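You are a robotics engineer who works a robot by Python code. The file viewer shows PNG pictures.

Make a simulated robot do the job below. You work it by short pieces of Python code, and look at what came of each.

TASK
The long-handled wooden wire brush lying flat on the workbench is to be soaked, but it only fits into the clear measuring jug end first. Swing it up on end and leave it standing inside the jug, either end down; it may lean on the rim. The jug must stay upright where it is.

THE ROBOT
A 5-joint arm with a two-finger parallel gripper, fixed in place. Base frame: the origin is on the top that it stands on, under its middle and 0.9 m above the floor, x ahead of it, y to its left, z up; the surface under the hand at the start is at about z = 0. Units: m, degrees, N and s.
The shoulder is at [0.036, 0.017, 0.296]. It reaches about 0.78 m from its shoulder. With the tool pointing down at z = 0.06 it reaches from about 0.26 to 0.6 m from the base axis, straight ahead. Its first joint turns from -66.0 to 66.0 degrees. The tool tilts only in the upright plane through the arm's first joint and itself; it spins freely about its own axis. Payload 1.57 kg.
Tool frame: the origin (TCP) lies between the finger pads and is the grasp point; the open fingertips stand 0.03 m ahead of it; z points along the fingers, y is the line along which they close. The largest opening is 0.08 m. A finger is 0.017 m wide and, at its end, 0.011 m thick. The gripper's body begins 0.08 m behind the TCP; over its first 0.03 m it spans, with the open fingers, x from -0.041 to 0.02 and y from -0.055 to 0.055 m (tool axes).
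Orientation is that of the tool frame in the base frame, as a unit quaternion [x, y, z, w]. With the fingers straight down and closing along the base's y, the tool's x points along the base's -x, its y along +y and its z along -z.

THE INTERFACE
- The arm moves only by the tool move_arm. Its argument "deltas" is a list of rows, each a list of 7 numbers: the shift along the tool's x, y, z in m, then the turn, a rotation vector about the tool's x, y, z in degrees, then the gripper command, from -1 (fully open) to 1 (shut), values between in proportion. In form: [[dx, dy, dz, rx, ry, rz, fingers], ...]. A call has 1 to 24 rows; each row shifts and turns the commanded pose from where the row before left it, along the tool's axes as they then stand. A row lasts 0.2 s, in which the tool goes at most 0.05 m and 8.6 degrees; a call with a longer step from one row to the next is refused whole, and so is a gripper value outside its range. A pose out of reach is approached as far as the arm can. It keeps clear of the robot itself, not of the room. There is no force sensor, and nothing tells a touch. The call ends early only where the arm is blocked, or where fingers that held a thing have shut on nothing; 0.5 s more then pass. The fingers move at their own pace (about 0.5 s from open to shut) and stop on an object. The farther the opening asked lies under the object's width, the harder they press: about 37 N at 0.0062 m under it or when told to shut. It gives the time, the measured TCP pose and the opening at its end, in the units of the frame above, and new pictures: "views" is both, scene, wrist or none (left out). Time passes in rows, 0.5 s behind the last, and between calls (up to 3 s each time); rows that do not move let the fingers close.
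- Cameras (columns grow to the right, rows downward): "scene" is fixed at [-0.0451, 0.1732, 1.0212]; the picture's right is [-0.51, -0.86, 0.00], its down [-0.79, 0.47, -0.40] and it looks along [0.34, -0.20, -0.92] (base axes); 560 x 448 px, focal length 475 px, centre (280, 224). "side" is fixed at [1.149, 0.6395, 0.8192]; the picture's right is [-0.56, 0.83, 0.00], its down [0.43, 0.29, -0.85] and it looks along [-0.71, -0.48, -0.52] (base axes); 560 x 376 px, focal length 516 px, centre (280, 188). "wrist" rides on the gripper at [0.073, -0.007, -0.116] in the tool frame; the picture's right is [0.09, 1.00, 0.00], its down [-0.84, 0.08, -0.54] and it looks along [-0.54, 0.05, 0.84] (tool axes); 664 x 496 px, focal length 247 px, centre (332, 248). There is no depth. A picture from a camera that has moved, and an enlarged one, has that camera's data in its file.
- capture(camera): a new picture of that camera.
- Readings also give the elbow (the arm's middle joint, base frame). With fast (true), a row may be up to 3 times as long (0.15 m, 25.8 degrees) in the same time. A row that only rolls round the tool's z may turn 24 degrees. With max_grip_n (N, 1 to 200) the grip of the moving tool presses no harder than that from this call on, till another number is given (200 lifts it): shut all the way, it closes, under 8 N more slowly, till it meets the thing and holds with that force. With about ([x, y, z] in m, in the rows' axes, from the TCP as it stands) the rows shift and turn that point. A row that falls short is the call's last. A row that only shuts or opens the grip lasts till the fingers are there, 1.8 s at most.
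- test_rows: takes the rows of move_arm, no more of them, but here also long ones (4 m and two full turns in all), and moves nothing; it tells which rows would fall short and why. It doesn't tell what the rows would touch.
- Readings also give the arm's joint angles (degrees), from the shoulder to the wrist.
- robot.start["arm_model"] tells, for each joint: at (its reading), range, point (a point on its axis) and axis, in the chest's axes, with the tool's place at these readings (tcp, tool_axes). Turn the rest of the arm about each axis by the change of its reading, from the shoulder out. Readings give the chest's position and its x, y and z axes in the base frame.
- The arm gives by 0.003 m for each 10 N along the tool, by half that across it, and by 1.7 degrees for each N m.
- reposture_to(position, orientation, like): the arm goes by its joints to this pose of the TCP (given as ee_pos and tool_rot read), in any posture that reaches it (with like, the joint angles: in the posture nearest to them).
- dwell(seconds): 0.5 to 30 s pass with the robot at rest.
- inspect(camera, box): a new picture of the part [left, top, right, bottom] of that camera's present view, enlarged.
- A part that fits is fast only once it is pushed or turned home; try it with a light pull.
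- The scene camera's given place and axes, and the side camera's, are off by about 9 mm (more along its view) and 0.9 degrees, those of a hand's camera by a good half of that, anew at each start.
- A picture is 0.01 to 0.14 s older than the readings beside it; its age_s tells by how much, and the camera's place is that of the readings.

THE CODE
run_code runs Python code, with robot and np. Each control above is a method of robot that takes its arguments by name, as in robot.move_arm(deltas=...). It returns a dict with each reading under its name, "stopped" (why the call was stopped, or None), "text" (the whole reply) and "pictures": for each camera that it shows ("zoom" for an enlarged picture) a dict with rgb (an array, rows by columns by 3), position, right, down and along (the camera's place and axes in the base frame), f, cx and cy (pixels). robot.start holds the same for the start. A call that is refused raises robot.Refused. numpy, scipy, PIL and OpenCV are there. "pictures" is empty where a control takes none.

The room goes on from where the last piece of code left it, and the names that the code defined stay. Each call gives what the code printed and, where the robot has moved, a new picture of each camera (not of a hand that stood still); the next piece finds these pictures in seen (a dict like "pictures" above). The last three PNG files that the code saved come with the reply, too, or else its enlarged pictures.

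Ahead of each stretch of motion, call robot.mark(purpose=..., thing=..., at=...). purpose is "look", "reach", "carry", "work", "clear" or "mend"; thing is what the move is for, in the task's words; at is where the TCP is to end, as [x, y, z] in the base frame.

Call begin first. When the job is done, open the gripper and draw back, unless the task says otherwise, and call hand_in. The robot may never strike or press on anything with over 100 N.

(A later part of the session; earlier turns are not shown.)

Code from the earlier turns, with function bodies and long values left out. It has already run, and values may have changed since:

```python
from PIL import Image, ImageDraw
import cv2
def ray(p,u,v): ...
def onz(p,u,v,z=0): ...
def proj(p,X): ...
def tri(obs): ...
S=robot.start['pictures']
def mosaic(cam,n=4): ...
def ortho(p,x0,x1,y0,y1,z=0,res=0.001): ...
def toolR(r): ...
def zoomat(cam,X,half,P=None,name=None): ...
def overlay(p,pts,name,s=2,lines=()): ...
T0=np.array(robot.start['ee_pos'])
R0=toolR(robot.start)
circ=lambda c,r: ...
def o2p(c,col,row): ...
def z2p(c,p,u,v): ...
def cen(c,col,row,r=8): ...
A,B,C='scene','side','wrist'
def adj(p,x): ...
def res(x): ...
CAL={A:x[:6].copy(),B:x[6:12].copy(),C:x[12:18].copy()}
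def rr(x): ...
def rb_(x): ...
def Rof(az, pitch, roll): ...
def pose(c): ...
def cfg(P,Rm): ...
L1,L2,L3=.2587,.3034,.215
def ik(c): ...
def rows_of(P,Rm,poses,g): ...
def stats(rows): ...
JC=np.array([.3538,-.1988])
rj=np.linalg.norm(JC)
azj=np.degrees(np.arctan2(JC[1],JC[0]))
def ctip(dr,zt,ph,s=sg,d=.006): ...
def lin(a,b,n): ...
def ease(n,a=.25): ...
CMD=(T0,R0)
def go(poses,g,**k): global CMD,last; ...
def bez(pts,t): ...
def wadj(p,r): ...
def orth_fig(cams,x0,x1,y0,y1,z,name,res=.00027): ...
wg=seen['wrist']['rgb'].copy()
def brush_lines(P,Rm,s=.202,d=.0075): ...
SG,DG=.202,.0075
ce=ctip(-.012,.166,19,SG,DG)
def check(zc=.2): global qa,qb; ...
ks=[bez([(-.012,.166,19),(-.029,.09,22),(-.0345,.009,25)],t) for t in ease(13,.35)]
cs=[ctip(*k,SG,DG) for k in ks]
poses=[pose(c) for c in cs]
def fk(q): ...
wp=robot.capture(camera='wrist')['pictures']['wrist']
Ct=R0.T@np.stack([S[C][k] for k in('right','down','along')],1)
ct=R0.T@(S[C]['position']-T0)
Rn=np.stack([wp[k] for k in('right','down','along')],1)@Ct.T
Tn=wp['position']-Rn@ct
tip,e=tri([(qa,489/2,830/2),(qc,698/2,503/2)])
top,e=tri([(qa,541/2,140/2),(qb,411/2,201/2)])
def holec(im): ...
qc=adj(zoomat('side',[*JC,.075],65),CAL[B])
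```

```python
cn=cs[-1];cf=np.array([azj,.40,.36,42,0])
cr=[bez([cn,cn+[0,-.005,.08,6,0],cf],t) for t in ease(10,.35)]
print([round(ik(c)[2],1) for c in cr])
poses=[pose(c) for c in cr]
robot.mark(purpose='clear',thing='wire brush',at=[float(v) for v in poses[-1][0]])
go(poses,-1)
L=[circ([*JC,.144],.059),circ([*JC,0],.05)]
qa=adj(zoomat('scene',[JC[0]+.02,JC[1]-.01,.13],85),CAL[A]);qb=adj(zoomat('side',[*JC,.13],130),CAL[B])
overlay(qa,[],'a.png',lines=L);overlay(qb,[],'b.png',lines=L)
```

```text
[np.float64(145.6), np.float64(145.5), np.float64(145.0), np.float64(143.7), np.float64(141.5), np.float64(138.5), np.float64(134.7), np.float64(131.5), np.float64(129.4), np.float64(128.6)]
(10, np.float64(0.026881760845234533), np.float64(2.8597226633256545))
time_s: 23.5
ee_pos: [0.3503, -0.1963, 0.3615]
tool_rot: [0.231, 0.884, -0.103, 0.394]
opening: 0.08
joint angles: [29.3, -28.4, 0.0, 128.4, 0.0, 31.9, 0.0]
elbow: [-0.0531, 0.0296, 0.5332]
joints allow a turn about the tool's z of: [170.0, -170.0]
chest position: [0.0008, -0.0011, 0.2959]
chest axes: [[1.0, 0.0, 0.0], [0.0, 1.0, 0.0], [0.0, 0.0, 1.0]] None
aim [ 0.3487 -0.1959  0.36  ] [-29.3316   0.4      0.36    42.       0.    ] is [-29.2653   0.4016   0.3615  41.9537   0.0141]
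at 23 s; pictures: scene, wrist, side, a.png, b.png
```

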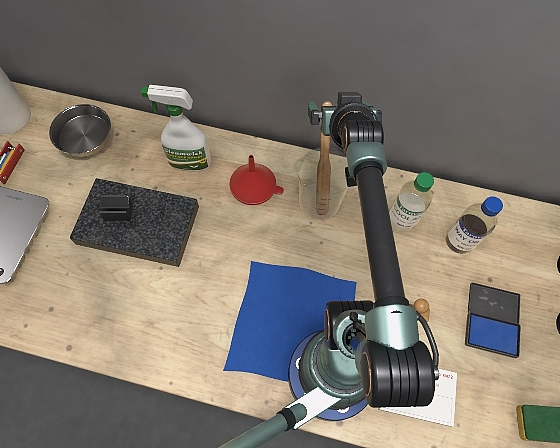

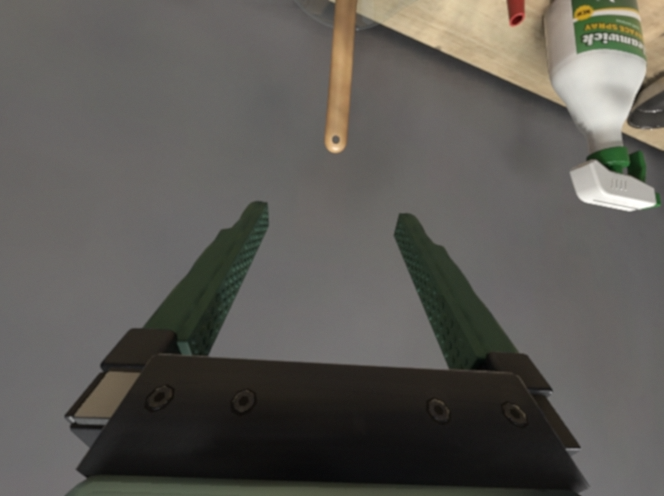

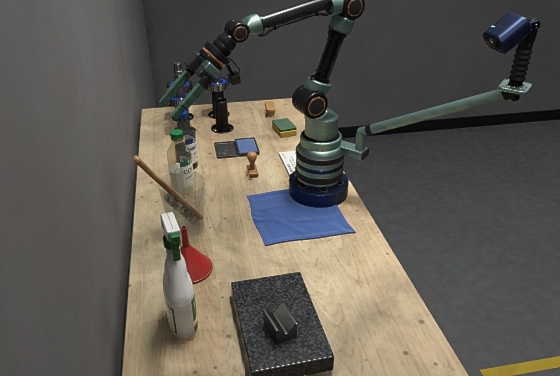

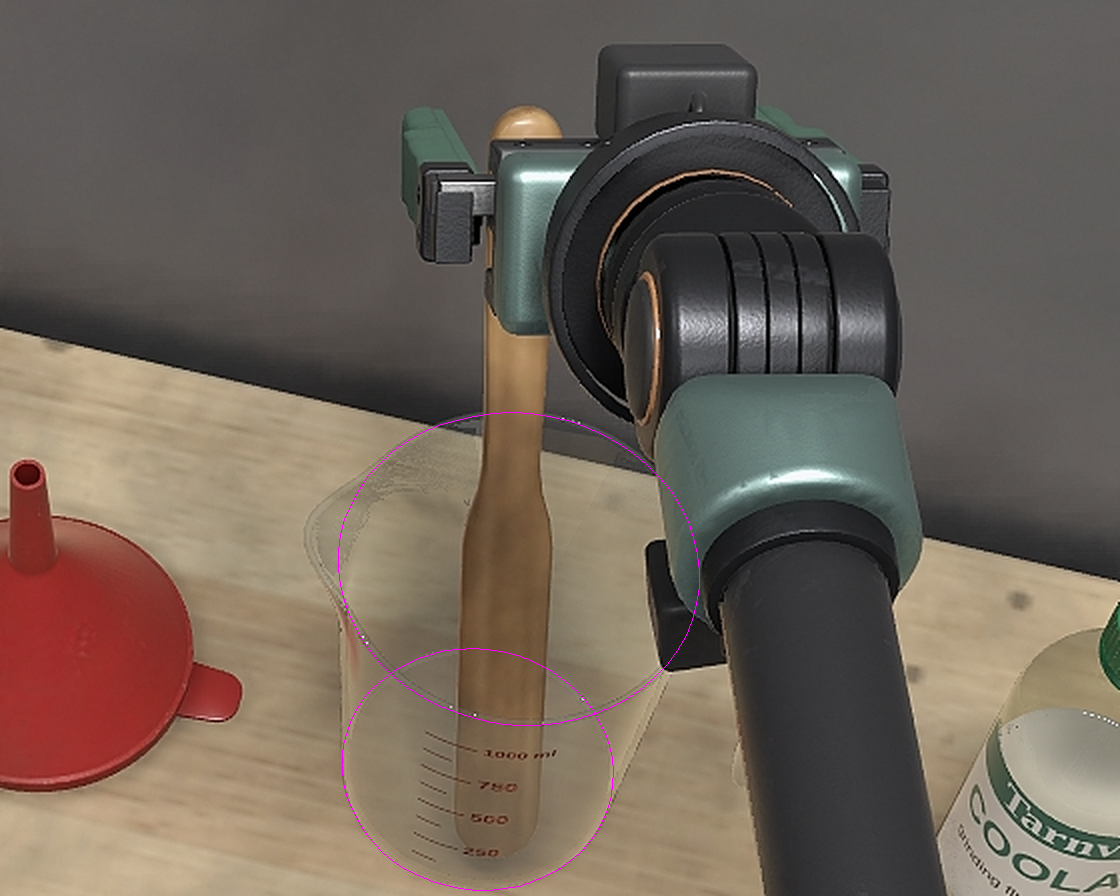

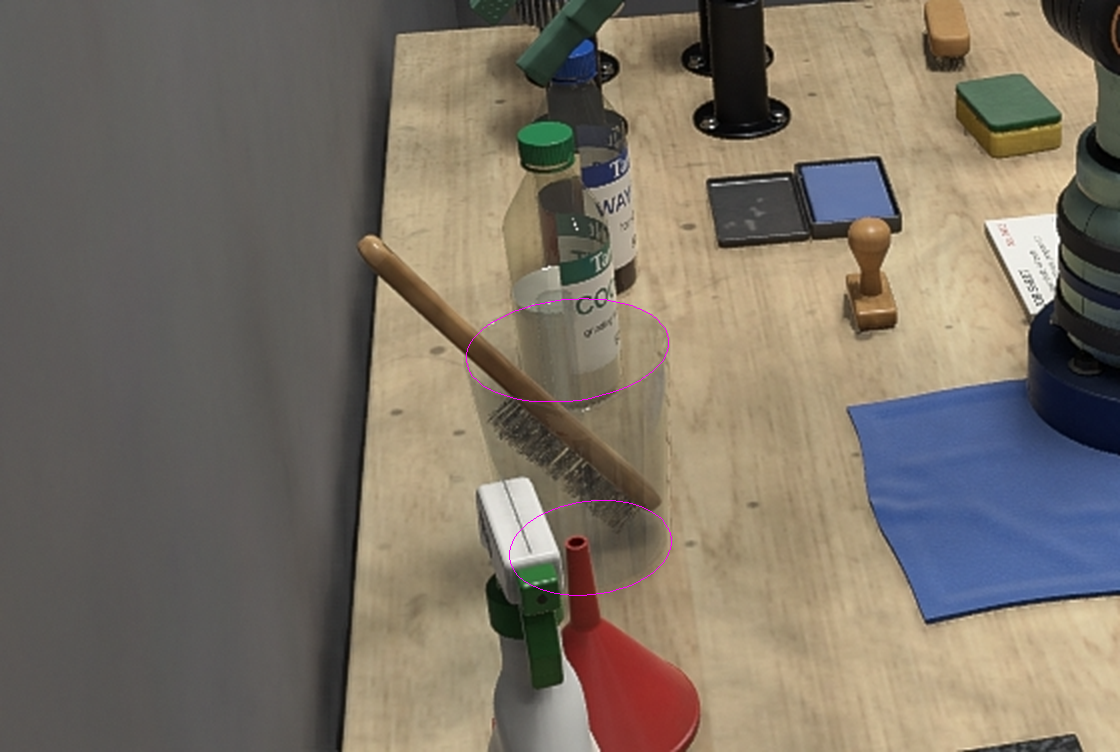

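```python
tip,e=tri([(qa,495/2,857/2),(qb,657/2,506/2)]);top,e2=tri([(qa,527/2,108/2),(qb,365/2,240/2)])
d=top-tip;print(tip,top,e,e2,np.linalg.norm(d),np.degrees(np.arccos(d[2]/np.linalg.norm(d))),top[:2]@[.705,-.709])
for c in (A,B):
    df=np.abs(cv2.GaussianBlur(seen[c]['rgb'],(0,0),.8).astype(int)-cv2.GaussianBlur(S[c]['rgb'],(0,0),.8)).max(2)
    Image.fromarray(np.clip(df*4,0,255).astype(np.uint8)).save(c+'_d.png')
```

```text
[ 0.3138 -0.1784  0.0158] [ 0.4466 -0.2495  0.2427] [0.0006, 0.0006] [0.0003, 0.0003] 0.27234670391948623 33.58628090265225 0.491778794841493
at 23 s; pictures: scene_d.png, side_d.png
```

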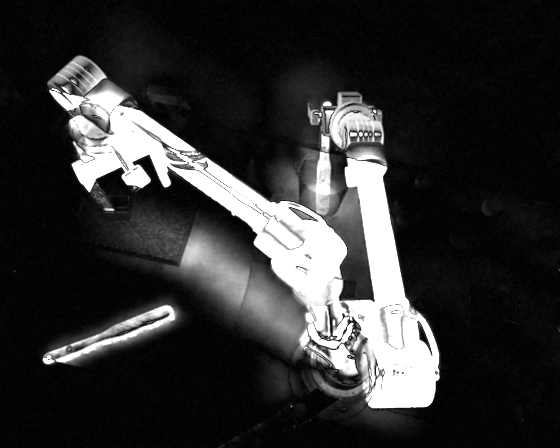

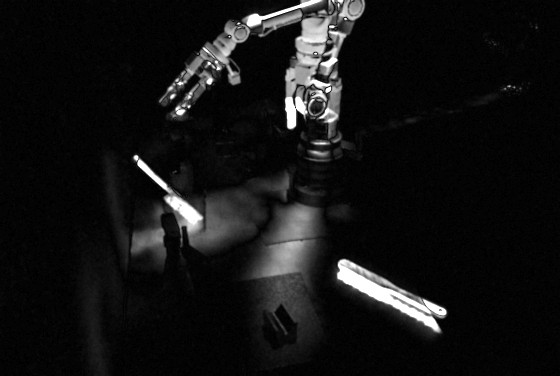

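Request:
hand_in()

```text
Handed in.
```

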